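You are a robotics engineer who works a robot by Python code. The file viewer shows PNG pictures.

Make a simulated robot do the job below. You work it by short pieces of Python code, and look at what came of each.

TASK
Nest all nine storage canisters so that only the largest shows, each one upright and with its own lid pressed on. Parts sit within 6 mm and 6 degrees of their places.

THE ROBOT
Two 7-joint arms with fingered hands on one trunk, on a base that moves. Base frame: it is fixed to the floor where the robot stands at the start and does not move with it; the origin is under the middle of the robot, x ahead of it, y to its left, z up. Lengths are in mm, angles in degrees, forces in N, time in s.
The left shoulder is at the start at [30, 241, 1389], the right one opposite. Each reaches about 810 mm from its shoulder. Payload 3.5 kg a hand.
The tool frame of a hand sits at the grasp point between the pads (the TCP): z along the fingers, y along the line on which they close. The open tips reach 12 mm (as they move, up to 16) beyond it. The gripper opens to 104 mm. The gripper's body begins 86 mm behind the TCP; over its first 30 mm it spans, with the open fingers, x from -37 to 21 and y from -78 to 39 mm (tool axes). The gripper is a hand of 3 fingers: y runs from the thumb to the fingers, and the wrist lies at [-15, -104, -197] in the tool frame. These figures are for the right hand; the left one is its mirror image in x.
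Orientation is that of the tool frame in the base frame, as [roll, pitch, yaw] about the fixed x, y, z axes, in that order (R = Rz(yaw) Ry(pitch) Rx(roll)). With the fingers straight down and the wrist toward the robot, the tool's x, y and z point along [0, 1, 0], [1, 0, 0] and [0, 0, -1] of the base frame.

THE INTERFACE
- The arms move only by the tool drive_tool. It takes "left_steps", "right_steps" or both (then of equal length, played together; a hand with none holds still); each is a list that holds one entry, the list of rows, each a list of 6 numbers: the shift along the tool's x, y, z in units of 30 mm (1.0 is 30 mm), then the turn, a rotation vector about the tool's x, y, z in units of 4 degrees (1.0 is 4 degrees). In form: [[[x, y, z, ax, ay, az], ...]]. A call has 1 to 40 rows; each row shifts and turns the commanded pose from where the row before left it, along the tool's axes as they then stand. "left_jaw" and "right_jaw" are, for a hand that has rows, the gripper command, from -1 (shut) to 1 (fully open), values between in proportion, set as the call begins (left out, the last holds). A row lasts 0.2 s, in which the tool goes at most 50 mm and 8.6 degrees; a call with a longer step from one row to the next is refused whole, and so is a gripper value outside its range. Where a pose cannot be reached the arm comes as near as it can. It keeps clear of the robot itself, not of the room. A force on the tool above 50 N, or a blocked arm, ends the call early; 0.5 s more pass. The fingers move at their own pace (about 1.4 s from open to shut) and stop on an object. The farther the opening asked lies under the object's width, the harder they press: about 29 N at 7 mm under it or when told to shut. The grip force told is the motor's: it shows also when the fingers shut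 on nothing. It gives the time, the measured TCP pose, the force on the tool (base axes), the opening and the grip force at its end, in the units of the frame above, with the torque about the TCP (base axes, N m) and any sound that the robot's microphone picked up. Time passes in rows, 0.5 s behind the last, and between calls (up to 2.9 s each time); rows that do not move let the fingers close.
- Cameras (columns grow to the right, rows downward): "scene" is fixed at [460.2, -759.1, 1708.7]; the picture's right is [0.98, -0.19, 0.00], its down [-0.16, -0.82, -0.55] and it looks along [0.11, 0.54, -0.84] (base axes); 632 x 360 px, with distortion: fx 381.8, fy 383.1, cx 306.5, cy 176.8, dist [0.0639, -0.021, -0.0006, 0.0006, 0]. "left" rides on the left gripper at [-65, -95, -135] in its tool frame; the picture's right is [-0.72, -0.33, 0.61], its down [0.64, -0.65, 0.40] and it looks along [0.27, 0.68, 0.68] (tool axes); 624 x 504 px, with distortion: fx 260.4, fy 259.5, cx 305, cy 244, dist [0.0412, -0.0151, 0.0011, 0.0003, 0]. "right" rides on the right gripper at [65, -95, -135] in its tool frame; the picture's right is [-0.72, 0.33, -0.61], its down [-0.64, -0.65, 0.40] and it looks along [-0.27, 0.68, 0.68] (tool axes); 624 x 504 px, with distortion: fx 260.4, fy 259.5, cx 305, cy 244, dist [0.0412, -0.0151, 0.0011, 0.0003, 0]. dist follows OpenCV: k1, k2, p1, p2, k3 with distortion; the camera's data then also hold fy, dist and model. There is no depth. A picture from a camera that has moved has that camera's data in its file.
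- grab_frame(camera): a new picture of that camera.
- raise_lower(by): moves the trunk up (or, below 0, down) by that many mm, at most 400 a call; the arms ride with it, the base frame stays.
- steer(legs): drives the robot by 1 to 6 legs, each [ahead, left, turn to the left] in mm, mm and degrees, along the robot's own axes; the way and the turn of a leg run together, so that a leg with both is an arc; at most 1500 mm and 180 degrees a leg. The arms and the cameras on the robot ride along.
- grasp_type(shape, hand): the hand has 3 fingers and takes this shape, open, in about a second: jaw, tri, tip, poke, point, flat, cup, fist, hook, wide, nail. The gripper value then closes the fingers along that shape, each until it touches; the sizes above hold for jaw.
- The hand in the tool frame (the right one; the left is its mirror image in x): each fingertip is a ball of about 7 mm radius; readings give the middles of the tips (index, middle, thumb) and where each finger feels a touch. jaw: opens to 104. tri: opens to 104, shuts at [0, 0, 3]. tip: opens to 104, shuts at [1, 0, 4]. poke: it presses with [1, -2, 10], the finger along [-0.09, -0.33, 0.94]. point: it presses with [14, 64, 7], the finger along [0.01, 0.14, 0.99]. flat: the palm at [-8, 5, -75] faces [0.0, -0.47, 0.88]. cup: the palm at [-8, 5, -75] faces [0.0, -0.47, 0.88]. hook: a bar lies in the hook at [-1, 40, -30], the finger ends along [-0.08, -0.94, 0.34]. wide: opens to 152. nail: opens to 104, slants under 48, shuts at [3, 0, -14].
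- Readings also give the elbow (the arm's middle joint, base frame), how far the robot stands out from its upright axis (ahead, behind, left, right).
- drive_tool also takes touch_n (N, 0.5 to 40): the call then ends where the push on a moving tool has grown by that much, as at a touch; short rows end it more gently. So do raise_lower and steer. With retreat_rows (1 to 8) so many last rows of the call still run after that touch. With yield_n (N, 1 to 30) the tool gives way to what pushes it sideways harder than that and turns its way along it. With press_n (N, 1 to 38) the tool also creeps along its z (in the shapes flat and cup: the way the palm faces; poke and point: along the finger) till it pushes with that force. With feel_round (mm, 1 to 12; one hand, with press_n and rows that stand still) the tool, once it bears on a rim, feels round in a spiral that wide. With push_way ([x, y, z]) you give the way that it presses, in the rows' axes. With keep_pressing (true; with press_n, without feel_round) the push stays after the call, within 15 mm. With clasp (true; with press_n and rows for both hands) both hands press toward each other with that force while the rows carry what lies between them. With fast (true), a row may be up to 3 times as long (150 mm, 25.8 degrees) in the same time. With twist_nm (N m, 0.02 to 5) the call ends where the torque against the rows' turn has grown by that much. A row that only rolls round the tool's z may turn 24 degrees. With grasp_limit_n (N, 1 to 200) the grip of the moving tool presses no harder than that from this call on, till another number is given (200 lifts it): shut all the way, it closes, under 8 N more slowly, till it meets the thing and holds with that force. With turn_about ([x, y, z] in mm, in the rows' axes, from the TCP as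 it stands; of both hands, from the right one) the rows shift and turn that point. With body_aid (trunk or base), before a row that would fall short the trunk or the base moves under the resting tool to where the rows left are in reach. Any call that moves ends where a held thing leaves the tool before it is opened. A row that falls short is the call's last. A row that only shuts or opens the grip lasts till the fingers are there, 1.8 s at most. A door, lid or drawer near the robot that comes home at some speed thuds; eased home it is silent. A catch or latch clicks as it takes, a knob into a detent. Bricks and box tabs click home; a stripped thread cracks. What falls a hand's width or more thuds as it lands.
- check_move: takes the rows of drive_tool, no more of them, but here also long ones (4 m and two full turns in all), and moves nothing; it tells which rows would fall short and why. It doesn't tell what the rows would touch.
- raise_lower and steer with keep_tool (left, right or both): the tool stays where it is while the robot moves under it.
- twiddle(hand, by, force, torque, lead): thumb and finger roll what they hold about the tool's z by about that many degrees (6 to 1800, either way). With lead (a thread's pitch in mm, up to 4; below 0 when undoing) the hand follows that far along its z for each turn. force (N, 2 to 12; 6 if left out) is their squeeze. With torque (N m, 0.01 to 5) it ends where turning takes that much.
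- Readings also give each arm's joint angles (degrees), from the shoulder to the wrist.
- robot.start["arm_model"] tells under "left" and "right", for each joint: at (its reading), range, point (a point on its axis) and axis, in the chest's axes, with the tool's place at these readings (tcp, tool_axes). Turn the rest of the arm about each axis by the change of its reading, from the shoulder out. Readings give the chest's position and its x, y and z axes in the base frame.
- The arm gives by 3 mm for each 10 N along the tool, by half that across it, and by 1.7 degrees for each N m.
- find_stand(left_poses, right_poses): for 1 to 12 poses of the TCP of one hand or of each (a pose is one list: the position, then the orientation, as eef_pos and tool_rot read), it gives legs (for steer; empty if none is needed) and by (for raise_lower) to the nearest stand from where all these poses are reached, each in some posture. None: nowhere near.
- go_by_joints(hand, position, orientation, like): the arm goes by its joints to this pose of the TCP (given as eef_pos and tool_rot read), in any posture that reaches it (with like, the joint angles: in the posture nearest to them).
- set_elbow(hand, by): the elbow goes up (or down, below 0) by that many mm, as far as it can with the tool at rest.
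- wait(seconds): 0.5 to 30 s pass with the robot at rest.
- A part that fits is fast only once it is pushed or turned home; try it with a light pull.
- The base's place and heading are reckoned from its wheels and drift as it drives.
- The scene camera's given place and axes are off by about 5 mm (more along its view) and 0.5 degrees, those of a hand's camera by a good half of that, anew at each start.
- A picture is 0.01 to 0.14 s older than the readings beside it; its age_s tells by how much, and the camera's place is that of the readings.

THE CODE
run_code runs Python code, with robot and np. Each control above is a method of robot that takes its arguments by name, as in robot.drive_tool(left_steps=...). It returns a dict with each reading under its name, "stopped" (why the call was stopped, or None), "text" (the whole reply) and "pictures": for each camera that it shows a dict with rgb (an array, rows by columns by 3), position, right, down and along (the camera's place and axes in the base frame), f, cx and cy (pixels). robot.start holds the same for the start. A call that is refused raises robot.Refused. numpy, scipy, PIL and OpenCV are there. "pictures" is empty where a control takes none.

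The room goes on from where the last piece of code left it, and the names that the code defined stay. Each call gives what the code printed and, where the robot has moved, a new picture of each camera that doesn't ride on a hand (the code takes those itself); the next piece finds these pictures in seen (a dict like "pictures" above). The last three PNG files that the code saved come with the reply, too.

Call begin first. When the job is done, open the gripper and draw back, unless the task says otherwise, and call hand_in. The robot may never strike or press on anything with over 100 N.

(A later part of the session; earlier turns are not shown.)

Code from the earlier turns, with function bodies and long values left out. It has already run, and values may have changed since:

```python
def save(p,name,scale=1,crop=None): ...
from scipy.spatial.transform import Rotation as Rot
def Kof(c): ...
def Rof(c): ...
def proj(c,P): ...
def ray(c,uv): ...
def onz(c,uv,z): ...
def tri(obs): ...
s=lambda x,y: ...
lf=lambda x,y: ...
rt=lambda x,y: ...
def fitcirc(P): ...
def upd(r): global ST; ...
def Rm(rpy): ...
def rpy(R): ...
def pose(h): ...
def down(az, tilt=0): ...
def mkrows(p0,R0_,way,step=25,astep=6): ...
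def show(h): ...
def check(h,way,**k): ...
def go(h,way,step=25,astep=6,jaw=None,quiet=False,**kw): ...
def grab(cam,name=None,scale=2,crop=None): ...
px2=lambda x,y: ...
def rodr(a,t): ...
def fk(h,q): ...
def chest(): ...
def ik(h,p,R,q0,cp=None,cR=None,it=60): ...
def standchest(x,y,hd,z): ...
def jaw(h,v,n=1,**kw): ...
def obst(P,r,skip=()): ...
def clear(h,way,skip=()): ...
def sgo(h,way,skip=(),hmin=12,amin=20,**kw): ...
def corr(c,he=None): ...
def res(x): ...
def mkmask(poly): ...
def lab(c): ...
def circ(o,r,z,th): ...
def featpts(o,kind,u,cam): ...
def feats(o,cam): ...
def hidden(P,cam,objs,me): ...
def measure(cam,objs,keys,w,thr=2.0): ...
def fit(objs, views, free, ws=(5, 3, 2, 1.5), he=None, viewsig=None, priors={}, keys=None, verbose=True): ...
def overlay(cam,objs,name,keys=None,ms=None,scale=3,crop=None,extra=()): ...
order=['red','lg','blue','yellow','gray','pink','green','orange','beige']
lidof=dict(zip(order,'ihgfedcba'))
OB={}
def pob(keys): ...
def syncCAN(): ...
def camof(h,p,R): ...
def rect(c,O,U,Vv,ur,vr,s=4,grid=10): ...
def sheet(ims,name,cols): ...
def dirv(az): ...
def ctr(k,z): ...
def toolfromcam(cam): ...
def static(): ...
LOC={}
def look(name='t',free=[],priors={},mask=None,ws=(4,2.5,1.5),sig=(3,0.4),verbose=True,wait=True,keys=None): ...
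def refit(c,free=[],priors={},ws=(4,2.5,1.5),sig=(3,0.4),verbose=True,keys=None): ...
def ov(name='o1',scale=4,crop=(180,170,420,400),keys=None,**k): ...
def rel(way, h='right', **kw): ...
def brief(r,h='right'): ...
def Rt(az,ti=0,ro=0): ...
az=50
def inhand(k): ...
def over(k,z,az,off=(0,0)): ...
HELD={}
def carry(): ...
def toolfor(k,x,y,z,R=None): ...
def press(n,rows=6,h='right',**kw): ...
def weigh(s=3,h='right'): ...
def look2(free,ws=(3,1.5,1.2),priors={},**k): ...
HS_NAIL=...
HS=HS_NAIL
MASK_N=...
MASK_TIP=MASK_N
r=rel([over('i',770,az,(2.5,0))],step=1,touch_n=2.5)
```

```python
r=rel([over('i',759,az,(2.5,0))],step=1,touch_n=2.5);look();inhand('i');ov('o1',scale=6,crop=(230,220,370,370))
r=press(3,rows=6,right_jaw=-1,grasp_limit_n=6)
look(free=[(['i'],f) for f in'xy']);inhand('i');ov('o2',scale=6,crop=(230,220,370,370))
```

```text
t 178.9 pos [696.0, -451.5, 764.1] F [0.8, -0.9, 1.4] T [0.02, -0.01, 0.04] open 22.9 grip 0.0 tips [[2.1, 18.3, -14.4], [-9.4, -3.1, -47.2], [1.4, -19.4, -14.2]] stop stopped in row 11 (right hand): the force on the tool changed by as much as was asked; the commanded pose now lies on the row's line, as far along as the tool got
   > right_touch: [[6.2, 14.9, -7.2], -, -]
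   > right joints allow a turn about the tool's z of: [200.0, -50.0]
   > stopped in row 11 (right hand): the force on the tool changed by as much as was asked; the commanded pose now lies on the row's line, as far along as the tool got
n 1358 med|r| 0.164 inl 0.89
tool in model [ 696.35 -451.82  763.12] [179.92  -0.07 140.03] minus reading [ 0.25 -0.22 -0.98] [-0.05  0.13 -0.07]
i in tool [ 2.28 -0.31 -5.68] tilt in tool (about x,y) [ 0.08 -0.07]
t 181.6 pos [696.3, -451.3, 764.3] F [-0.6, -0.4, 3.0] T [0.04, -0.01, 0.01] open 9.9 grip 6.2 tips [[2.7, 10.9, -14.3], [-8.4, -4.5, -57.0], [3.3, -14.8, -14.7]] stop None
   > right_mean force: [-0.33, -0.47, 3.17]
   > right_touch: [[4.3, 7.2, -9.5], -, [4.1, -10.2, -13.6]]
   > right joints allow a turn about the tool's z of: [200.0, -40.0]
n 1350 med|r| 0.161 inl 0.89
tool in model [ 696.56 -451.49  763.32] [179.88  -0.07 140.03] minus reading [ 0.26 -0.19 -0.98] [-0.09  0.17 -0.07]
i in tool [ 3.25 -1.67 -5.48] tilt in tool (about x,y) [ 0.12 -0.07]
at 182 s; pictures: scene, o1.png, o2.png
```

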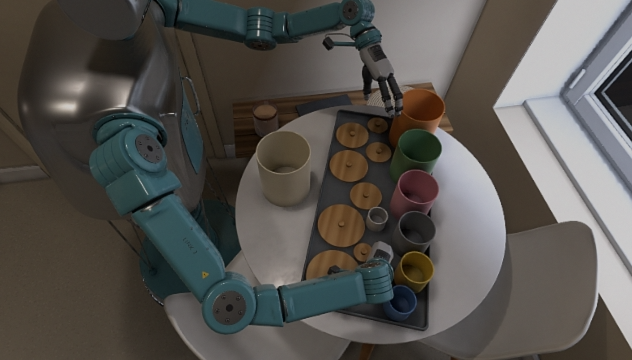

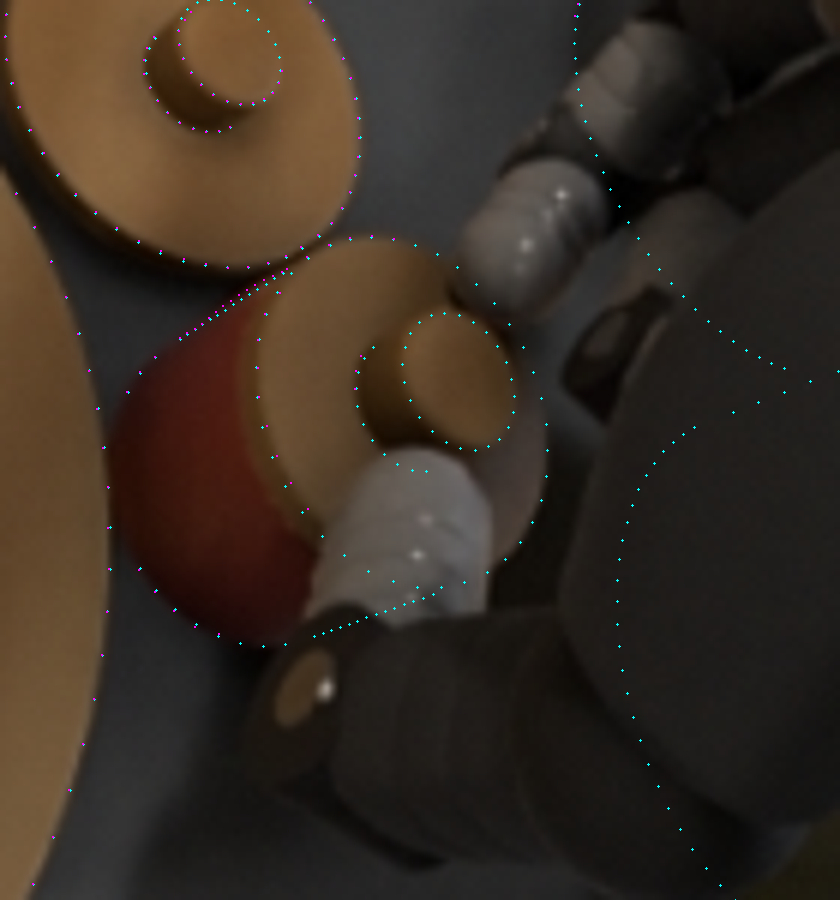

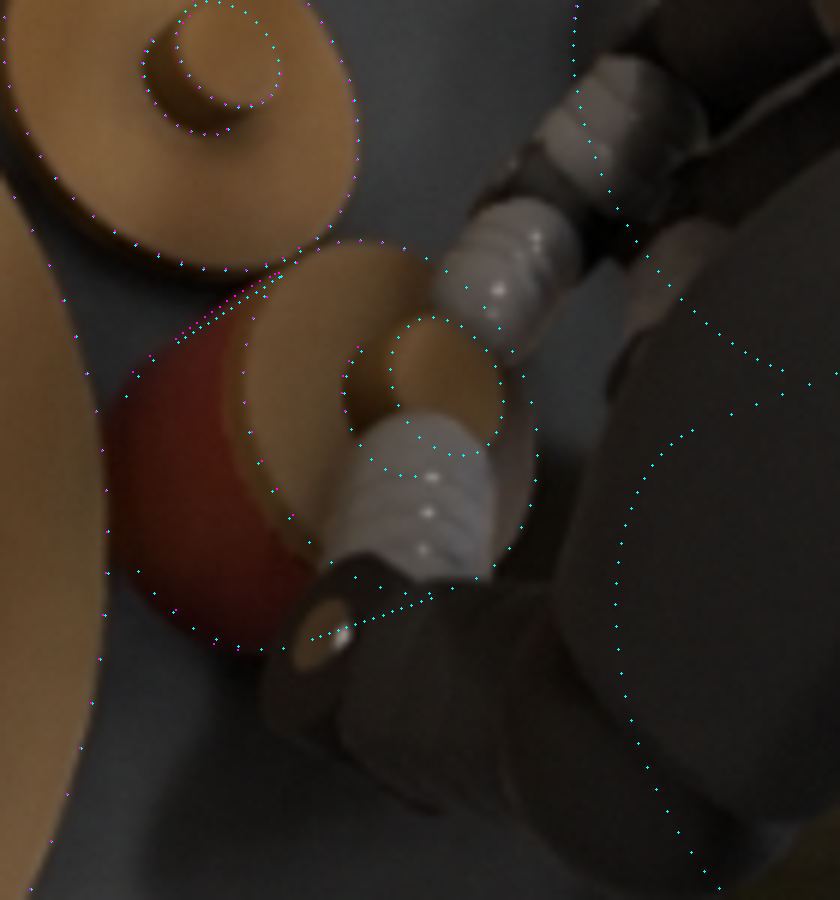

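```python
v=inhand('i');HELD['i']=(v,0);HELD['red']=(v,-4.3)
for k in HELD:OB[k]['held']=True
r=rel([(LOC['p']+[0,0,9],down(az))],step=3)
weigh(3)
both=['i','red']
look2([(both,f) for f in'xy']);inhand('i');ov('o1',scale=6,crop=(230,220,370,370))
r=jaw('right',-1,n=4,grasp_limit_n=14);brief(r)
look2([(both,f) for f in'xy']);inhand('i');ov('o2',scale=6,crop=(230,220,370,370))
```

```text
i in tool [ 3.25 -1.67 -5.48] tilt in tool (about x,y) [ 0.12 -0.07]
t 183.0 pos [696.6, -451.3, 770.6] F [-0.7, -0.6, 0.1] T [-0.02, 0.01, -0.01] open 10.0 grip 6.3 tips [[2.9, 10.8, -13.1], [-9.2, -2.6, -58.0], [3.3, -14.8, -14.7]] stop None
   > right_touch: [[3.1, 6.3, -12.2], -, [3.8, -9.9, -12.5]]
   > right joints allow a turn about the tool's z of: [200.0, -50.0]
mean force [-0.04, 0.03, -0.16] grip 5.6 open 10.9
n 1364 med|r| 0.145 inl 0.92
tool in model [ 695.93 -451.53  770.39] [179.96  -0.06 140.02] minus reading [-0.77 -0.43 -0.11] [-0.09  0.15 -0.08]
i in tool [ 3.23 -2.73 -5.5 ] tilt in tool (about x,y) [ 0.04 -0.06]
t 187.5 pos [696.7, -451.1, 770.5] F [0.1, 0.8, -0.4] T [0.01, 0.0, -0.01] open 9.1 grip 13.9 tips [[2.7, 10.0, -13.0], [-9.2, -2.6, -58.0], [1.9, -15.0, -14.4]] stop None
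   > right_mean force: [-0.25, 0.07, -0.14]
   > right_touch: [[2.4, 5.5, -9.3], -, [3.1, -10.6, -10.3]]
   > right joints allow a turn about the tool's z of: [200.0, -50.0]
n 1370 med|r| 0.144 inl 0.92
tool in model [ 695.93 -451.53  770.4 ] [179.96  -0.06 140.01] minus reading [-0.77 -0.43 -0.1 ] [-0.09  0.15 -0.09]
i in tool [ 2.92 -2.05 -5.49] tilt in tool (about x,y) [ 0.04 -0.06]
at 188 s; pictures: scene, o1.png, o2.png
```

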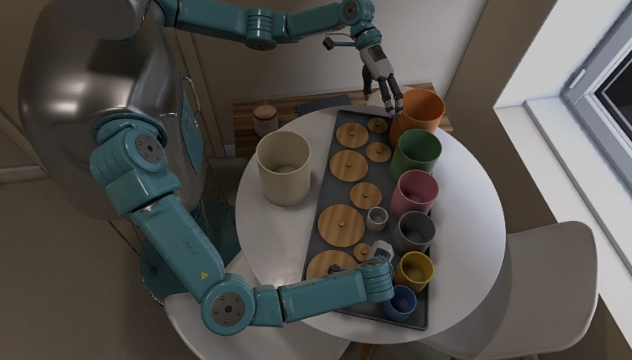

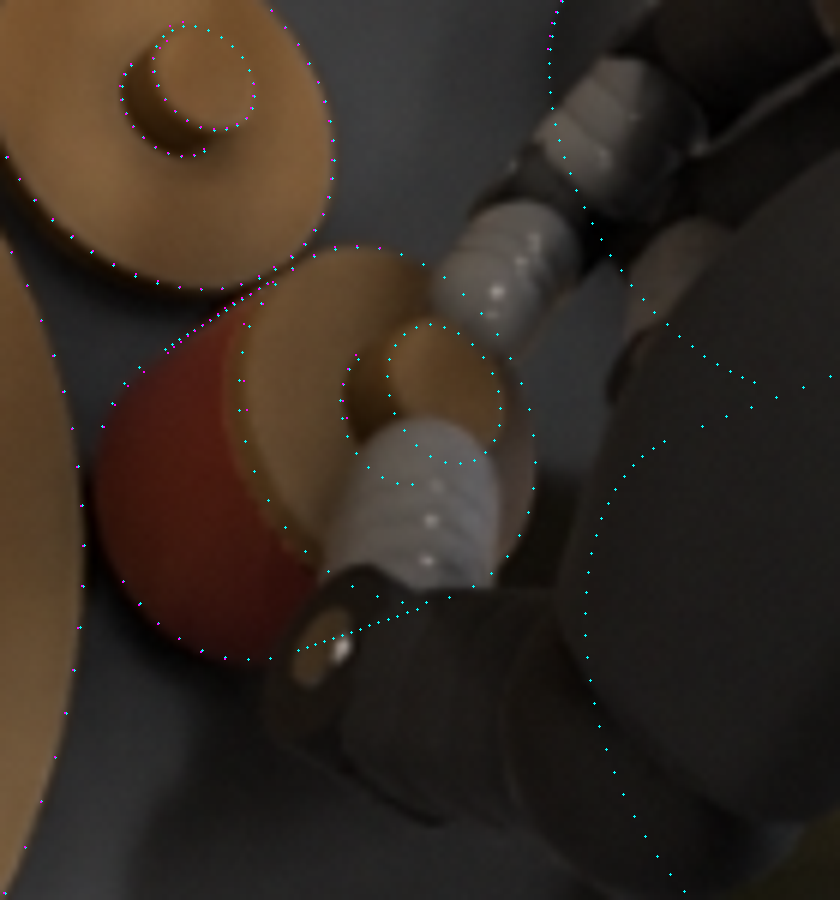

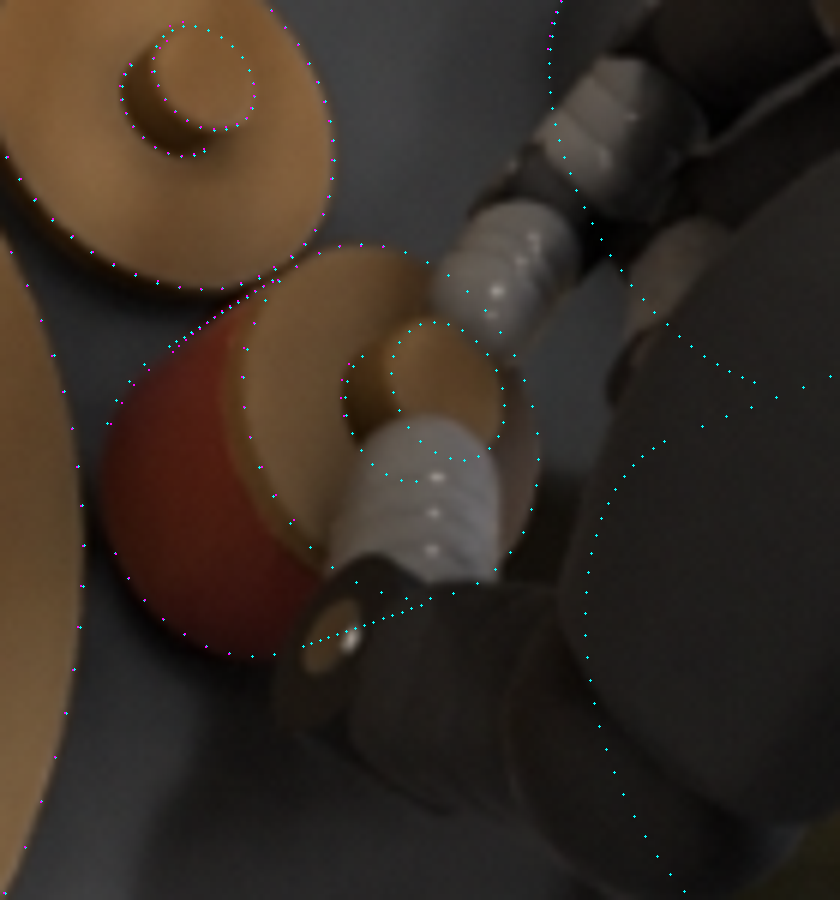

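```python
r=jaw('right',-1,n=4,grasp_limit_n=26);brief(r)
weigh(6)
look2([(both,f) for f in'xy']);inhand('i');ov('o2',scale=6,crop=(230,220,370,370))
```

```text
t 188.9 pos [696.7, -451.1, 770.5] F [0.1, -0.1, -0.2] T [0.0, -0.02, 0.0] open 7.7 grip 26.7 tips [[3.9, 10.1, -12.6], [-9.2, -2.6, -58.0], [2.2, -14.9, -14.2]] stop None
   > right_mean force: [0.11, -0.06, -0.5]
   > right_touch: [[3.1, 6.1, -7.8], -, [3.1, -10.2, -10.5]]
   > right joints allow a turn about the tool's z of: [200.0, -50.0]
mean force [0.0, 0.04, -0.15] grip 26.2 open 7.2
n 1366 med|r| 0.148 inl 0.92
tool in model [ 695.93 -451.53  770.39] [179.96  -0.06 140.02] minus reading [-0.77 -0.43 -0.11] [-0.09  0.15 -0.08]
i in tool [ 3.44 -2.97 -5.49] tilt in tool (about x,y) [ 0.04 -0.06]
at 195 s; pictures: scene, o2.png
```

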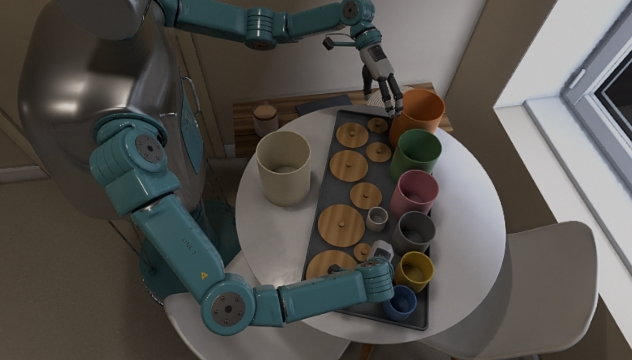

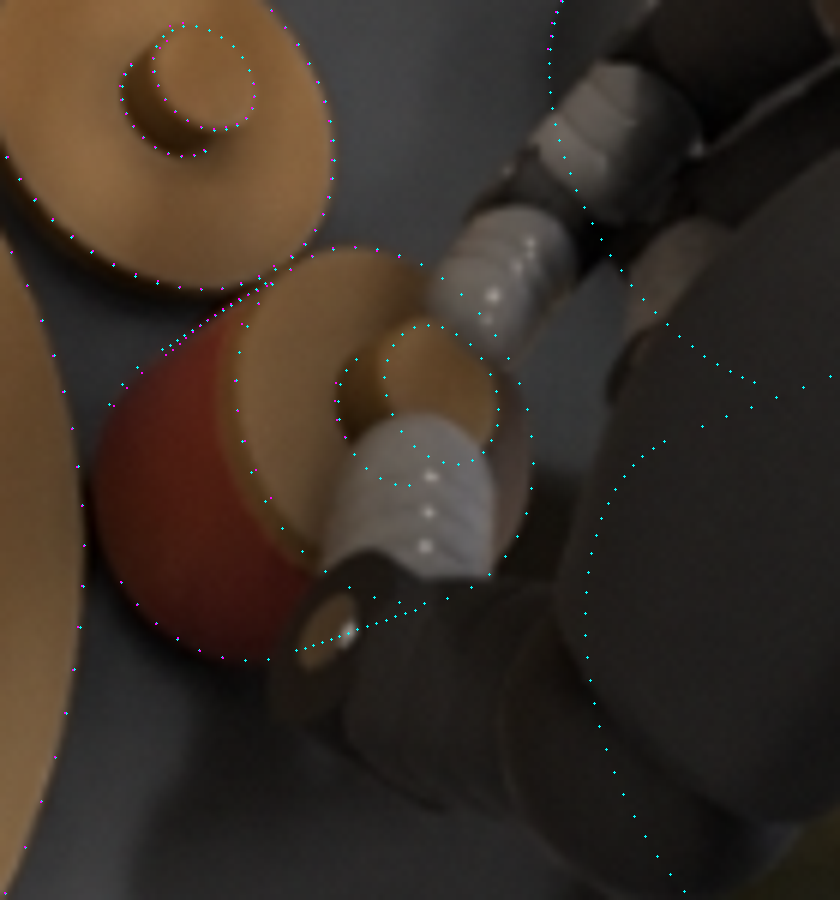

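```python
r=jaw('right',-1,n=2,grasp_limit_n=15)
v=np.array([3.1,-2.3,-5.5]);HELD['i']=(v,0);HELD['red']=(v,-4.3)
az=58;o=OB['lg'];R=down(az);ztop=o['z']+28+4.3+14
way=[(np.r_[LOC['p'][:2],ztop-5.5],None),toolfor('i',o['x'],o['y'],ztop,R)]
print(clear('right',way+[toolfor('i',o['x'],o['y'],o['z'],R)],skip=('red','lg')),check('right',way))
r=rel(way,step=9)
look2([(both,f) for f in'xy']+[(['lg'],f) for f in'xy']);inhand('i');pob(['i','red','lg']);ov('o1',scale=5,crop=(200,220,380,400))
```

```text
({'hand': (13, 'pink'), 'arm': (94, 'gray')}, np.float64(0.0), array([ 55.26,  35.29, -41.9 ,  66.3 ,  77.92, -64.15, -48.62])) every row is in reach
right fingertips at the last pose, as now bent (base frame): [[756.0, -308.0, 837.0], [759.0, -325.0, 882.0], [743.0, -329.0, 838.0]]
t 201.3 pos [753.7, -317.9, 824.4] F [-0.4, 0.3, 0.1] T [0.03, -0.02, 0.01] open 6.7 grip 15.1 tips [[2.6, 10.3, -13.0], [-9.2, -2.6, -58.0], [1.9, -15.1, -13.6]] stop None
   > right_touch: [[3.7, 4.9, -9.6], -, [3.7, -9.8, -10.0]]
   > right joints allow a turn about the tool's z of: [150.0, -40.0]
n 1214 med|r| 0.135 inl 0.93
tool in model [ 753.18 -318.07  824.11] [-179.74   -0.18  147.89] minus reading [-0.32  0.03 -0.39] [-0.23  0.12  0.09]
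i in tool [ 2.86 -3.36 -5.54] tilt in tool (about x,y) [-0.26 -0.18]
i {'type': 'lid', 'x': 749.0, 'y': -319.38, 'z': 829.67, 'r': 19.9, 'h': 0.6, 'kr': 7.62, 'kh': 8.46, 'tx': 0.0, 'ty': 0.0, 'marg': -1.0, 'held': 1.0}
red {'type': 'can', 'x': 749.0, 'y': -319.38, 'z': 825.37, 'r': 20.0, 'h': 27.8, 'w': 3.08, 'marg': -3.0, 'only': ('bot', 's+', 's-'), 'extra': 13.0, 'held': 1.0}
lg {'type': 'can', 'x': 749.02, 'y': -318.22, 'z': 782.65, 'r': 26.5, 'h': 45.8, 'w': 3.08}
at 202 s; pictures: scene, o1.png
```

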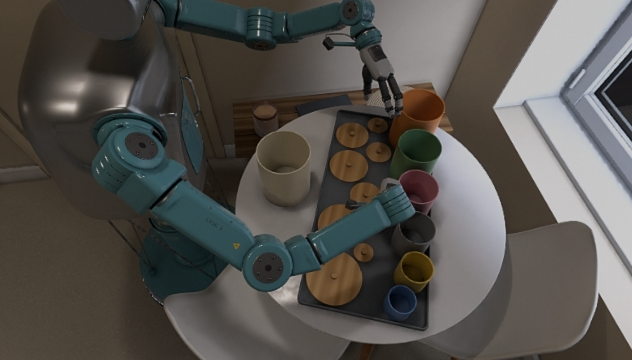

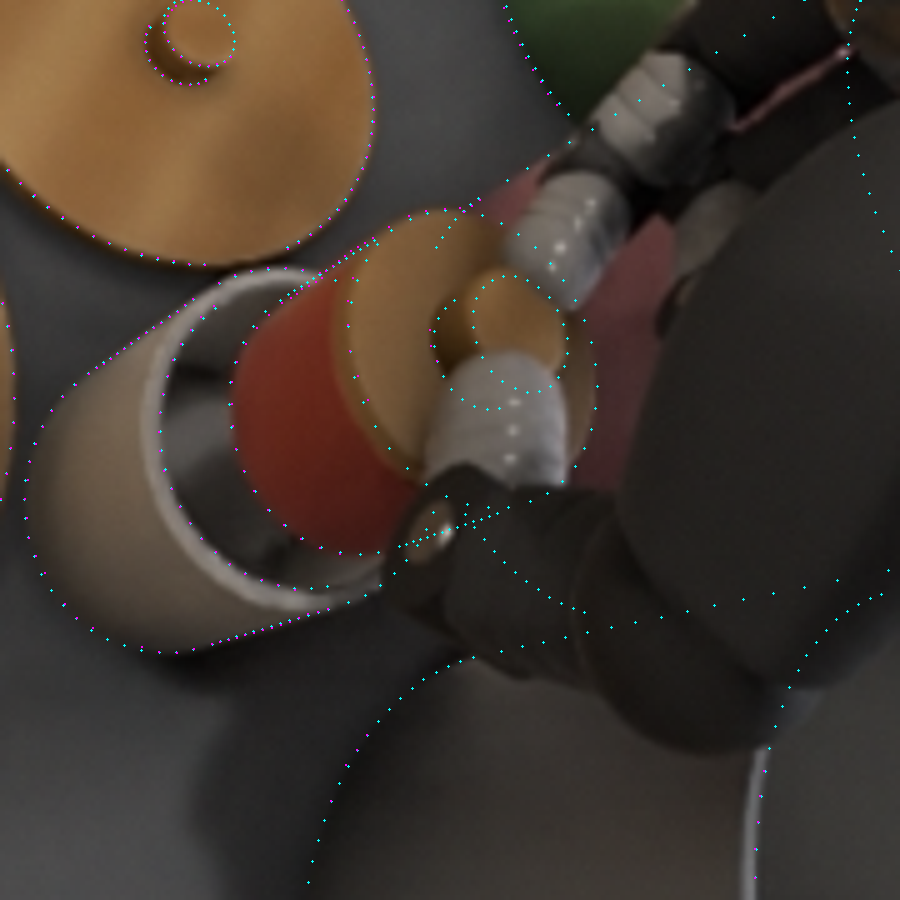

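```python
_featpts=featpts
def featpts(o,kind,u,cam):
    if kind=='seam':return circ(o,o['r'],o['z']-4.0,u)
    return _featpts(o,kind,u,cam)
def feats(o,cam):
    C=np.array(cam['position']);az=np.arctan2(C[1]-o['y'],C[0]-o['x']);D=np.hypot(C[1]-o['y'],C[0]-o['x'])
    def arcs(r,n):
        th=np.linspace(0,2*np.pi,n,endpoint=False);near=D*np.cos(th-az)>r;return th[~near],th[near]
    n=int(np.clip(o['r']*3,60,120));far,near=arcs(o['r'],n);F=[]
    if o['type'] in('lid','closed'):
        F=[('top',far),('bot',near)]
        f,nn=arcs(o['kr'],28);F+=[('ktop',np.r_[f,nn]),('kbot',nn)]
        if o['type']=='closed':F+=[('seam',near)]
    else:F=[('top',far),('in',near),('bot',near)]
    if o['type']!='lid' and D>o['r']*1.1:F+=[('s+',np.linspace(.08,.92,14)),('s-',np.linspace(.08,.92,14))]
    if 'only' in o:F=[f for f in F if f[0] in o['only']]
    return [f for f in F if len(f[1])]
def close_up(k):
    l_=lidof[k];L=OB.pop(l_);n=order.index(k)
    OB[k]=dict(type='closed',x=L['x'],y=L['y'],z=L['z'],r=20+6.5*n,h=28+18*n+4.,kr=7.7,kh=8.5,tx=0.,ty=0.,extra=9)
    HELD.pop(l_,None)
close_up('red');OB['red']['held']=True;HELD['red']=(v,0)
def fitheld(k,others=(),ws=(2.5,1.5,1.2),fresh=True,zsig=0.5):
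    if fresh:look(verbose=False,ws=(4,2));carry()
    refit(LOC['raw'],free=[([k],f) for f in('x','y','z','tx','ty')]+[([j],f) for j in others for f in'xy'],ws=ws,priors={(k,'z'):(OB[k]['z'],zsig*0.4)})
    v=inhand(k);HELD[k]=(v,0);pob([k]+list(others));o=OB[k];b=circ(o,0,o['z']-o['h'],np.zeros(1))[0];print('bottom centre',b);return b
carry();b=fitheld('red',['lg'],fresh=False);ov('o1',scale=5,crop=(200,220,380,400))
```

```text
n 1530 med|r| 0.13 inl 0.94
tool in model [ 753.17 -318.06  824.12] [-179.73   -0.17  147.88] minus reading [-0.33  0.04 -0.38] [-0.24  0.12  0.08]
red in tool [ 3.33 -2.69 -5.38] tilt in tool (about x,y) [ 1.75 -2.13]
red {'type': 'closed', 'x': 748.95, 'y': -318.56, 'z': 829.53, 'r': 20.0, 'h': 32.0, 'kr': 7.7, 'kh': 8.5, 'tx': -2.75, 'ty': -0.58, 'extra': 9.0, 'held': 1.0}
lg {'type': 'can', 'x': 749.02, 'y': -318.22, 'z': 782.65, 'r': 26.5, 'h': 45.8, 'w': 3.08}
bottom centre [ 749.27 -320.09  797.57]
at 202 s; pictures: o1.png
```

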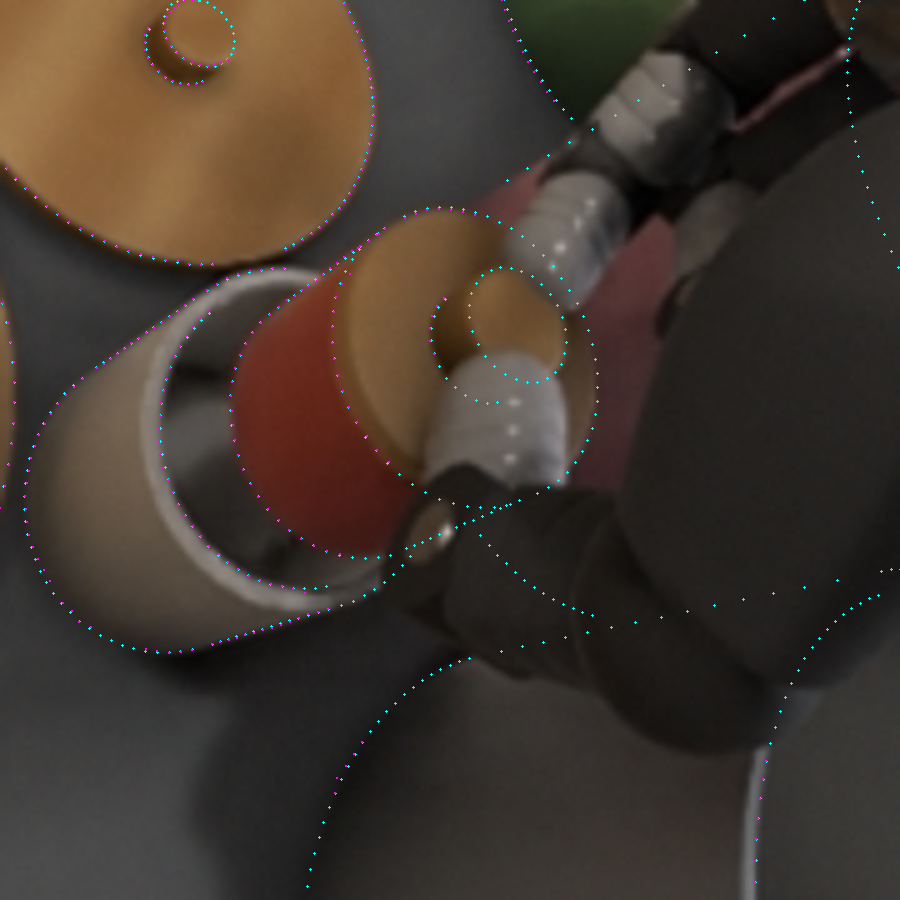

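```python
HTILT={}
def aim(k,x,y,z,gain=1.):
    o=OB[k];R=Rot.from_rotvec(-gain*np.radians([o.get('tx',0),o.get('ty',0),0])).as_matrix()@LOC['R']
    o['tx']*=1-gain;o['ty']*=1-gain
    return toolfor(k,x,y,z,R)
o=OB['lg']
r=rel([aim('red',o['x'],o['y'],o['z']+32+6)],step=4)
b=fitheld('red',['lg']);o=OB['lg']
r=rel([aim('red',o['x'],o['y'],o['z']+32+2)],step=4,quiet=True)
r=rel([toolfor('red',o['x'],o['y'],o['z']-11)],step=2.5,touch_n=2)
look(verbose=False);carry();pob(['red']);ov('o1',scale=5,crop=(200,220,380,400))
```

```text
t 202.7 pos [753.2, -316.9, 814.9] F [0.1, -0.1, -0.7] T [0.02, -0.03, 0.0] open 6.7 grip 14.1 tips [[2.6, 10.3, -13.0], [-9.2, -2.6, -58.0], [1.9, -15.1, -13.6]] stop None
   > right_touch: [[2.9, 5.2, -9.3], -, [3.3, -10.5, -9.7]]
   > right joints allow a turn about the tool's z of: [150.0, -40.0]
n 1489 med|r| 0.137 inl 0.95
tool in model [ 752.51 -317.41  815.23] [178.18  -2.06 148.36] minus reading [-0.69 -0.61  0.23] [-0.09  0.01 -0.04]
red in tool [ 3.35 -2.67 -5.3 ] tilt in tool (about x,y) [ 1.94 -2.31]
red {'type': 'closed', 'x': 748.33, 'y': -318.17, 'z': 820.56, 'r': 20.0, 'h': 32.0, 'kr': 7.7, 'kh': 8.5, 'tx': -0.24, 'ty': -0.14, 'extra': 9.0, 'held': 1.0}
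lg {'type': 'can', 'x': 749.05, 'y': -318.29, 'z': 782.65, 'r': 26.5, 'h': 45.8, 'w': 3.08}
bottom centre [ 748.41 -318.3   788.56]
t 207.8 pos [754.7, -316.9, 774.8] F [0.3, 0.2, 0.4] T [0.03, 0.0, -0.01] open 6.7 grip 15.2 tips [[2.6, 10.3, -13.0], [-9.2, -2.6, -58.0], [1.9, -15.1, -13.6]] stop stopped in row 16 (right hand): the force on the tool changed by as much as was asked; the commanded pose now lies on the row's line, as far along as the tool got
   > right_touch: [[3.4, 6.3, -8.7], -, [3.0, -10.7, -11.1]]
   > right joints allow a turn about the tool's z of: [170.0, -30.0]
   > stopped in row 16 (right hand): the force on the tool changed by as much as was asked; the commanded pose now lies on the row's line, as far along as the tool got
red {'type': 'closed', 'x': 749.74, 'y': -317.67, 'z': 780.61, 'r': 20.0, 'h': 32.0, 'kr': 7.7, 'kh': 8.5, 'tx': -0.0, 'ty': -0.0, 'extra': 9.0, 'held': 1.0}
at 208 s; pictures: scene, o1.png
```

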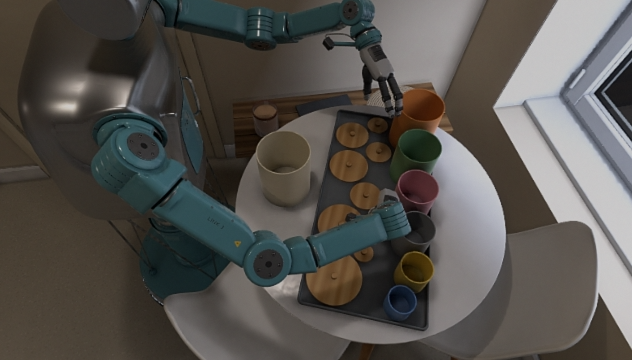

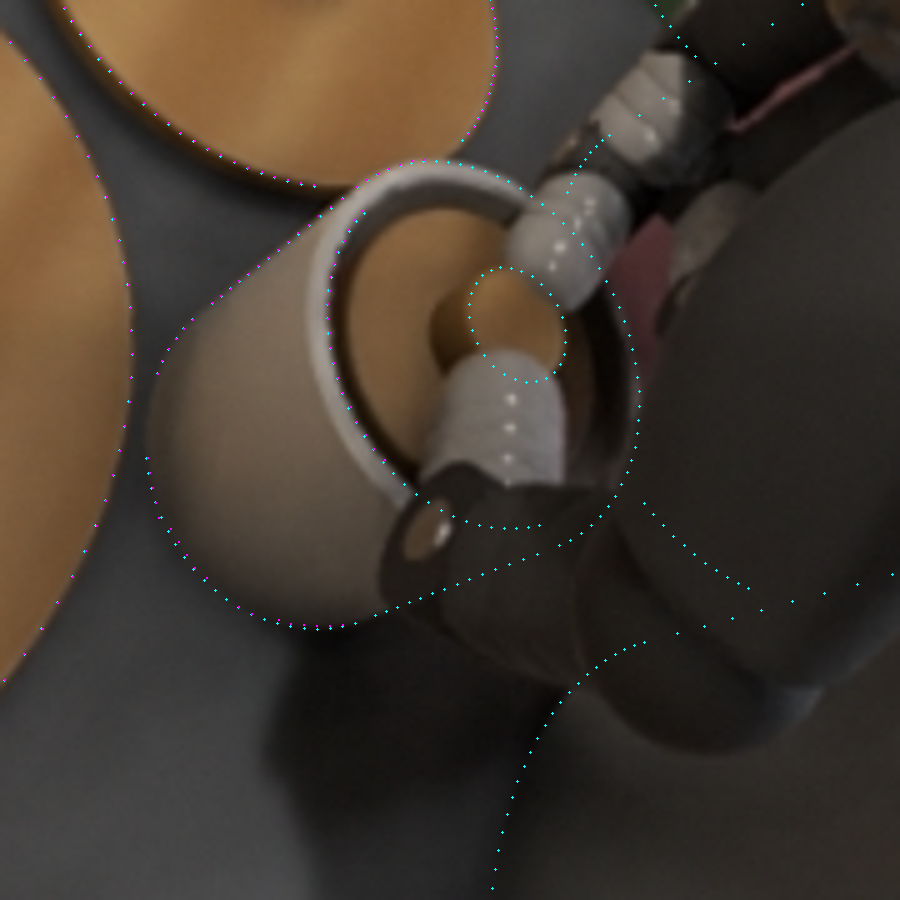

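```python
o=OB['lg']
r=rel([toolfor('red',o['x'],o['y'],OB['red']['z']+0.8)],step=1,quiet=True)
r=jaw('right',-0.58);brief(r)
r=rel([(LOC['p']+[0,0,25],down(az))],step=6,quiet=True)
HELD.clear();OB['red'].pop('held');OB['red'].update(x=o['x'],y=o['y'],z=o['z']-11,only=('top','ktop','kbot'))
_hidden=hidden
def hidden(P,cam,objs,me):
    C=np.array(cam['position']);hid=np.zeros(len(P),bool);t=np.linspace(0.01,0.7,90)
    Q=P[:,None,:]+(C-P)[:,None,:]*t[None,:,None];par=objs[me].get('inside')
    for k,o in objs.items():
        if k==me or o.get('ghost') or o.get('inside')==me:continue
        if k==par:
            s_=(o['z']-P[:,2])/(C[2]-P[:,2]);X=P+(C-P)*s_[:,None];hid|=(s_>0)&(np.hypot(X[:,0]-o['x'],X[:,1]-o['y'])>o['r']-o['w']-1.2);continue
        m=o.get('marg',2.5)
        hid|=((np.hypot(Q[...,0]-o['x'],Q[...,1]-o['y'])<o['r']+m)&(Q[...,2]<o['z']+m)&(Q[...,2]>o['z']-o['h']-m)).any(1)
    return hid
OB['red']['inside']='lg'
look(free=[(['red'],f) for f in'xy']+[(['lg'],f) for f in'xy'],ws=(4,2,1.2));pob(['red','lg']);ov('o1',scale=5,crop=(200,220,380,400))
```

```text
t 210.4 pos [754.0, -318.2, 775.9] F [0.3, 0.6, -0.4] T [0.02, 0.0, 0.0] open 23.2 grip 0.1 tips [[2.8, 16.0, -15.3], [-9.2, -4.2, -47.9], [2.7, -19.9, -15.5]] stop None
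   > right_mean force: [0.07, 0.02, 0.26]
   > right joints allow a turn about the tool's z of: [170.0, -30.0]
n 1430 med|r| 0.132 inl 0.94
tool in model [ 753.34 -317.64  801.37] [179.6   -0.11 147.85] minus reading [-1.16  0.46  0.17] [-0.22  0.03 -0.05]
red {'type': 'closed', 'x': 747.79, 'y': -318.63, 'z': 771.65, 'r': 20.0, 'h': 32.0, 'kr': 7.7, 'kh': 8.5, 'tx': -0.0, 'ty': -0.0, 'extra': 9.0, 'only': ('top', 'ktop', 'kbot'), 'inside': 'lg'}
lg {'type': 'can', 'x': 748.03, 'y': -320.75, 'z': 782.65, 'r': 26.5, 'h': 45.8, 'w': 3.08}
at 212 s; pictures: scene, o1.png
```

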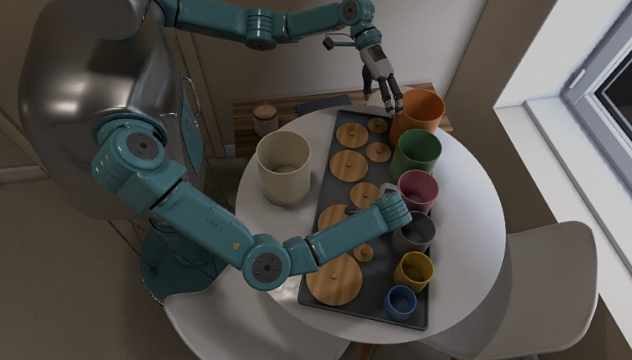

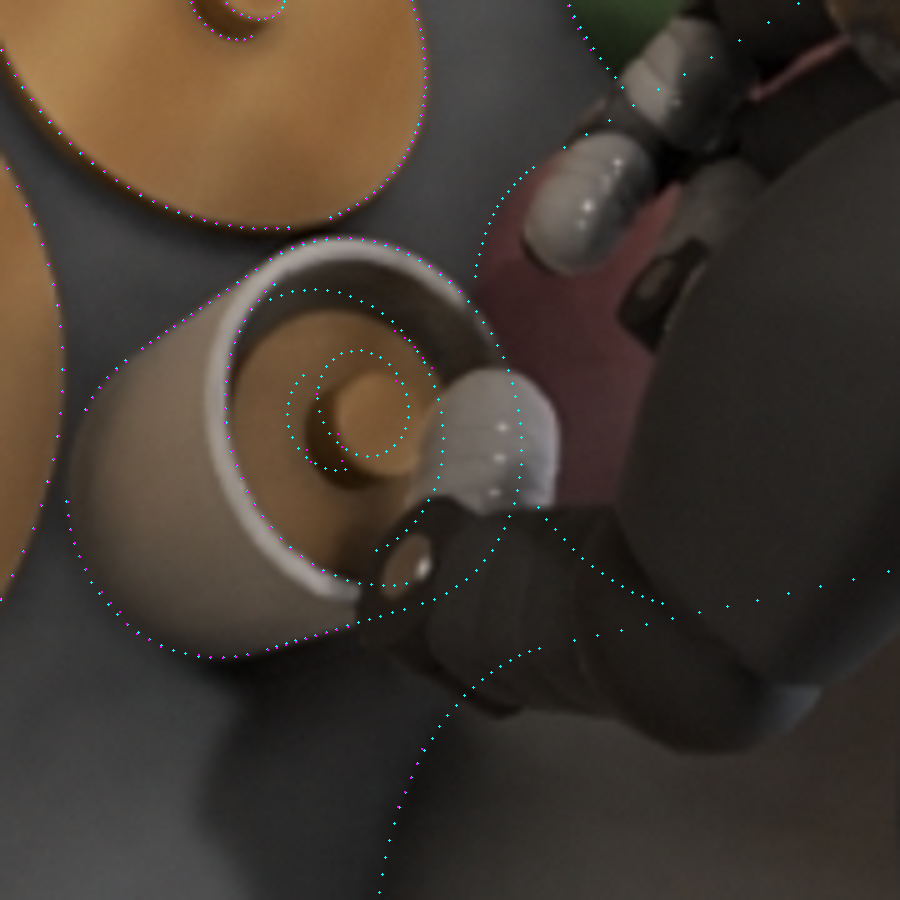

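```python
def camover(k,az,z,back=0,side=0,tilt=0):
    R=down(az,tilt);c=ctr(k,0)-back*dirv(az-22)+side*dirv(az+68);off=R@np.array([64,-94,-134.]);return np.array([c[0]-off[0],c[1]-off[1],z]),R
vs=[]
for a_,bk in((58,55),(15,45)):
    w=camover('lg',a_,880,bk,tilt=-10);print(w[0])
    r=sgo('right',[(np.r_[LOC['p'][:2],880],None),w] if not vs else [w],quiet=True)
    if r:look(verbose=False);vs.append(LOC['raw'])
OB['red'].update(x=750,y=-321.5)
cams,M,x=fit(OB,vs,[(['red'],f) for f in'xyz']+[(['lg'],f) for f in'xy'],ws=(4,2,1.2),viewsig=(2,.3),keys=static());pob(['red','lg'])
def cropat(cam,k,half=45):
    u=proj(cam,ctr(k,OB[k]['z']))[0].round().astype(int);return (int(u[0]-half),int(u[1]-half),int(u[0]+half),int(u[1]+half))
for i,c in enumerate(cams):overlay(c,OB,'o%d'%(i+1),ms=M[i],scale=8,crop=cropat(c,'lg'))
```

```text
[ 794.54 -328.22  880.  ]
[ 786.88 -359.15  880.  ]
n 3303 med|r| 0.129 inl 0.96
red {'type': 'closed', 'x': 750.81, 'y': -321.33, 'z': 769.51, 'r': 20.0, 'h': 32.0, 'kr': 7.7, 'kh': 8.5, 'tx': -0.0, 'ty': -0.0, 'extra': 9.0, 'only': ('top', 'ktop', 'kbot'), 'inside': 'lg'}
lg {'type': 'can', 'x': 748.32, 'y': -320.61, 'z': 782.65, 'r': 26.5, 'h': 45.8, 'w': 3.08}
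at 217 s; pictures: scene, o1.png, o2.png
```

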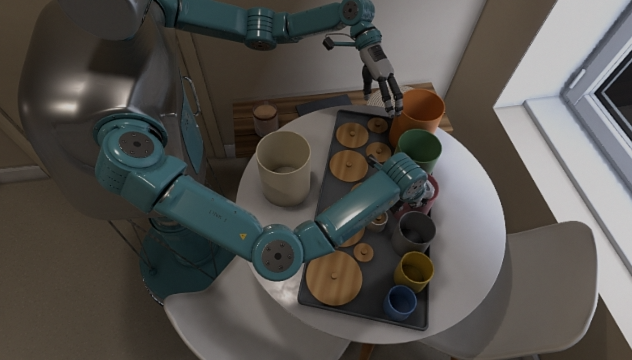

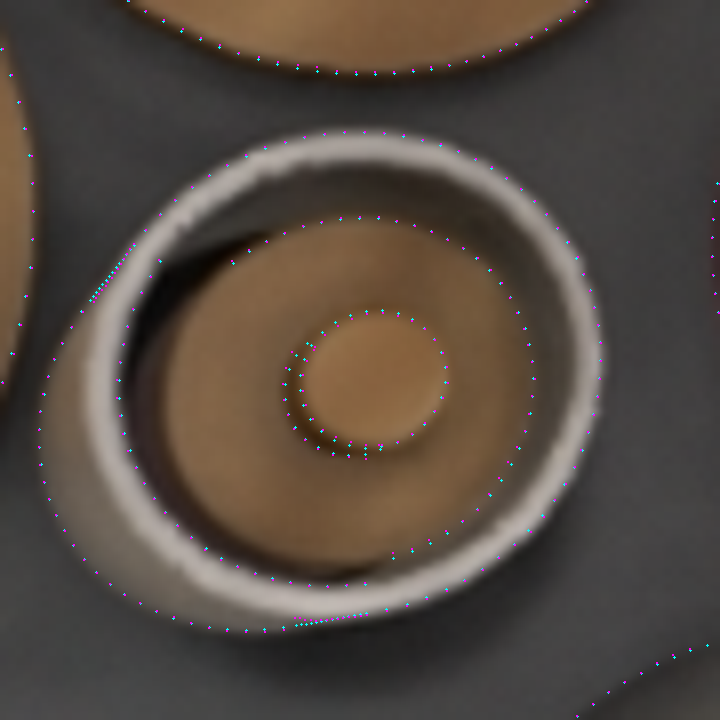

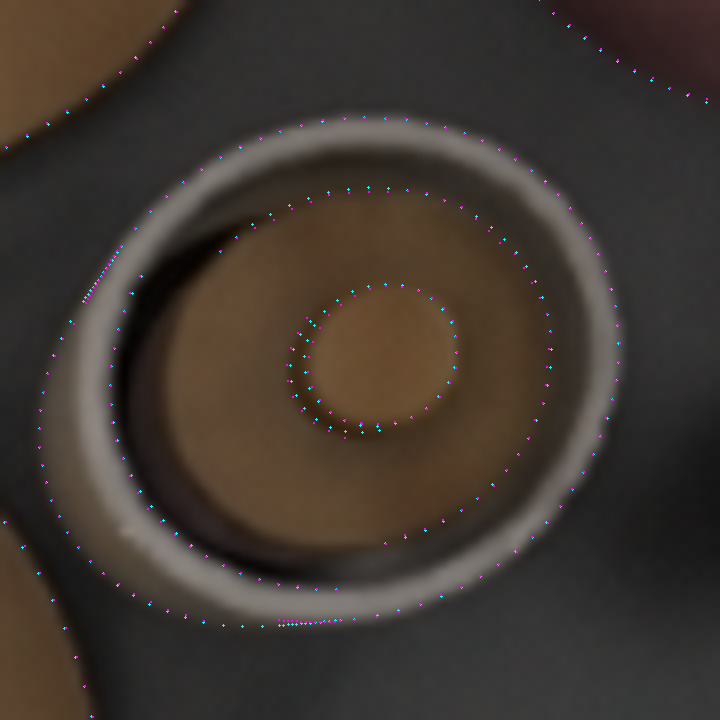

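```python
OFF={'red':np.array([2.3,-0.7])}   # offsets of hidden canisters from the present outermost one
OB['red']['ghost']=True;syncCAN()
GR=(3.0,-1.5)
def zoom(name,half=(95,85),scale=5):
    cx,cy=300,275;ov(name,scale=scale,crop=(cx-half[0],cy-half[1],cx+half[0],cy+half[1]))
def hover(k,az,dz=35,zvia=None,skip=(),hmin=8,amin=20):
    p,R=over(k,OB[k]['z']+dz,az,GR);way=[]
    if zvia:way=[(np.r_[pose('right')[0][:2],max(zvia,pose('right')[0][2])],None),(np.r_[p[:2],zvia],R)]
    r=sgo('right',way+[(p,R)],skip=skip,hmin=hmin,amin=amin,jaw=-0.58,quiet=True)
    if r is None:return False
    look(verbose=False,free=[([k],f) for f in'xy'],ws=(5,2.5,1.5));return True
def pinch(k,az,lim=14):
    z=OB[k]['z']
    rel([over(k,z+6,az,GR)],step=8,quiet=True);look(verbose=False,free=[([k],f) for f in'xy'],ws=(2,1.5))
    rel([over(k,z-2,az,GR)],step=4,quiet=True)
    r=rel([over(k,z-9.5,az,GR)],step=1,touch_n=2.5,quiet=True);print('touch' if r['stopped'] else 'NO TOUCH',r['right_eef_pos'],r.get('right_touch'))
    press(3,rows=6,right_jaw=-1,grasp_limit_n=6)
    r=press(3,rows=3,right_jaw=-1,grasp_limit_n=lim)
    look(verbose=False,free=[([k],f) for f in'xy'],ws=(3,1.5));v=inhand(k);HELD[k]=(v,0);OB[k]['held']=True;OB[k].update(tx=0.,ty=0.);return r
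az=58
if hover('h',az,zvia=870):
    pinch('h',az)
    r=rel([(LOC['p']+[0,0,14],down(az))],step=4);OB['h']['h']=4.
    fitheld('h');zoom('o1')
```

```text
touch [695.3, -397.0, 738.3] [[5.7, 14.3, -6.5], None, None]
t 227.2 pos [695.2, -397.7, 738.3] F [-0.2, 0.2, 2.7] T [0.06, 0.0, 0.05] open 10.7 grip 6.8 tips [[3.1, 10.6, -13.6], [-8.5, -3.0, -57.5], [2.8, -15.1, -14.9]] stop None
   > right_mean force: [-0.81, -0.45, 3.03]
   > right_touch: [[3.4, 8.2, -9.9], -, [2.1, -9.3, -15.0]]
   > right joints allow a turn about the tool's z of: [200.0, -50.0]
t 228.1 pos [695.5, -397.5, 738.6] F [-0.6, -0.2, 2.7] T [0.07, -0.01, -0.01] open 9.5 grip 14.0 tips [[3.1, 10.6, -13.6], [-8.1, -3.3, -58.3], [2.3, -13.3, -15.3]] stop None
   > right_mean force: [0.54, 0.25, 3.36]
   > right_touch: [[3.5, 7.4, -9.0], -, [3.1, -9.3, -11.8]]
   > right joints allow a turn about the tool's z of: [200.0, -50.0]
h in tool [ 3.33 -0.69 -5.06] tilt in tool (about x,y) [-0.16  0.1 ]
t 229.7 pos [695.9, -398.0, 751.6] F [0.2, -0.6, -0.2] T [-0.02, -0.01, 0.0] open 8.8 grip 6.1 tips [[3.6, 11.1, -12.3], [-9.4, -1.5, -59.2], [2.3, -13.3, -15.3]] stop None
   > right_touch: [[3.6, 6.2, -11.6], -, [3.8, -8.2, -12.5]]
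   > right joints allow a turn about the tool's z of: [210.0, -50.0]
n 1537 med|r| 0.16 inl 0.89
tool in model [ 694.45 -398.25  750.88] [-179.86   -0.05  147.85] minus reading [-1.25 -0.15 -0.62] [-0.1   0.12  0.05]
h in tool [ 3.36 -1.34 -5.05] tilt in tool (about x,y) [ 2.3  -2.08]
h {'type': 'lid', 'x': 690.9, 'y': -397.59, 'z': 755.93, 'r': 26.4, 'h': 4.0, 'kr': 7.62, 'kh': 8.46, 'held': 1.0, 'tx': -3.15, 'ty': -0.42}
bottom centre [ 690.93 -397.81  751.94]
at 230 s; pictures: scene, o1.png
```

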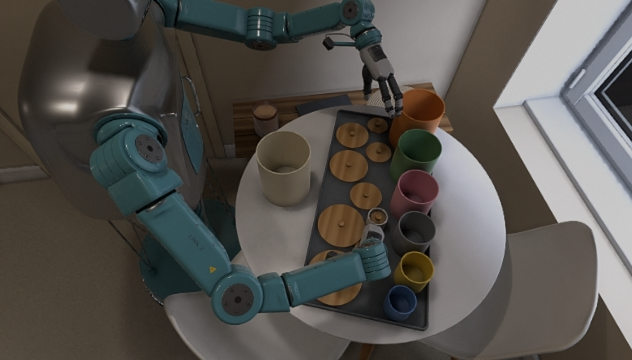

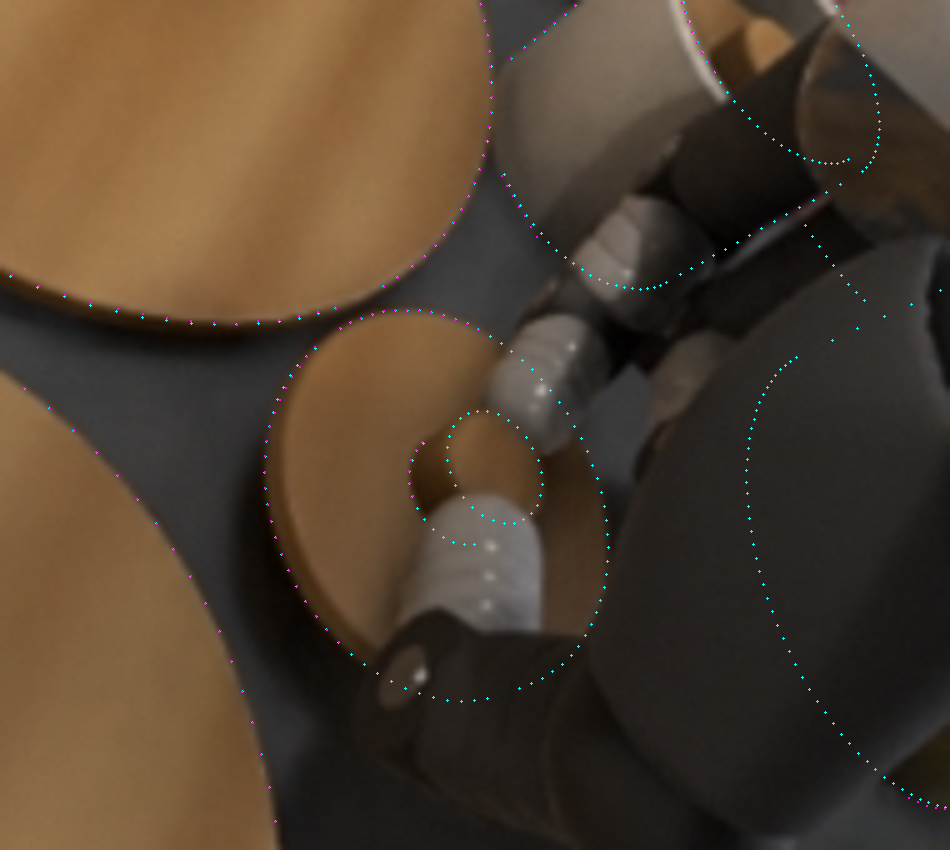

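```python
def RG(az):return Rm([177.8,-2.1,90+az])
def over(k,z,az,off=(0,0)):
    R=RG(az);v=R@np.array([off[0],off[1],-5.3]);return ctr(k,z)-np.array([v[0],v[1],0]),R
def seat(l_,k,name='o1'):
    o=OB[k];rel([aim(l_,o['x'],o['y'],o['z']+14)],step=4,quiet=True)
    fitheld(l_,[k]);zoom(name,half=(130,120),scale=3.6);o=OB[k]
    rel([aim(l_,o['x'],o['y'],o['z']+9)],step=3,quiet=True)
    r=rel([toolfor(l_,o['x'],o['y'],o['z']+1)],step=1,touch_n=2.5)
    look(verbose=False);carry();print('lid top over rim',OB[l_]['z']-o['z'],'offset',OB[l_]['x']-o['x'],OB[l_]['y']-o['y'])
o=OB['lg'];w=aim('h',o['x'],o['y'],o['z']+24)
way=[(np.r_[LOC['p'][:2],w[0][2]],w[1]),w];print(clear('right',way+[(w[0]-[0,0,20],None)],skip=('lg','table')))
rel(way,step=9,quiet=True);fitheld('h',['lg'])
seat('h','lg');zoom('o2')
```

```text
({'hand': (14, 'pink'), 'arm': (94, 'gray')}, np.float64(0.0), array([ 54.57,  35.32, -39.2 ,  64.89,  80.75, -65.43, -51.  ]))
n 1328 med|r| 0.126 inl 0.93
tool in model [ 751.34 -320.84  802.75] [177.58  -1.81 147.85] minus reading [-0.06 -1.44  0.15] [-0.2   0.02 -0.05]
h in tool [ 3.91 -1.45 -5.03] tilt in tool (about x,y) [ 2.35 -1.16]
h {'type': 'lid', 'x': 747.28, 'y': -320.25, 'z': 807.84, 'r': 26.4, 'h': 4.0, 'kr': 7.62, 'kh': 8.46, 'held': 1.0, 'tx': 0.41, 'ty': 0.51}
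lg {'type': 'can', 'x': 748.01, 'y': -320.8, 'z': 782.65, 'r': 26.5, 'h': 45.8, 'w': 3.08}
bottom centre [ 747.24 -320.22  803.84]
n 1323 med|r| 0.133 inl 0.92
tool in model [ 752.1  -321.4   791.54] [177.43  -1.38 147.85] minus reading [-0.2   0.5   1.04] [-0.17 -0.03 -0.15]
h in tool [ 3.95 -1.67 -5.04] tilt in tool (about x,y) [ 1.45 -1.61]
h {'type': 'lid', 'x': 747.85, 'y': -320.97, 'z': 796.59, 'r': 26.4, 'h': 4.0, 'kr': 7.62, 'kh': 8.46, 'held': 1.0, 'tx': 0.83, 'ty': -0.79}
lg {'type': 'can', 'x': 748.04, 'y': -320.8, 'z': 782.65, 'r': 26.5, 'h': 45.8, 'w': 3.08}
bottom centre [ 747.91 -320.91  792.59]
t 238.6 pos [753.5, -322.2, 782.0] F [0.0, 0.1, 0.1] T [-0.04, -0.02, 0.04] open 9.5 grip 8.8 tips [[4.6, 10.3, -14.1], [-9.4, -1.5, -59.2], [3.4, -14.6, -15.4]] stop stopped in row 7 (right hand): the force on the tool changed by as much as was asked; the commanded pose now lies on the row's line, as far along as the tool got
   > right_touch: [[5.7, 5.9, -11.9], -, [3.3, -8.8, -11.4]]
   > right joints allow a turn about the tool's z of: [170.0, -30.0]
   > stopped in row 7 (right hand): the force on the tool changed by as much as was asked; the commanded pose now lies on the row's line, as far along as the tool got
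lid top over rim 4.6838474667112 offset 0.4517511147944333 -0.14759627688391674
at 239 s; pictures: scene, o1.png, o2.png
```

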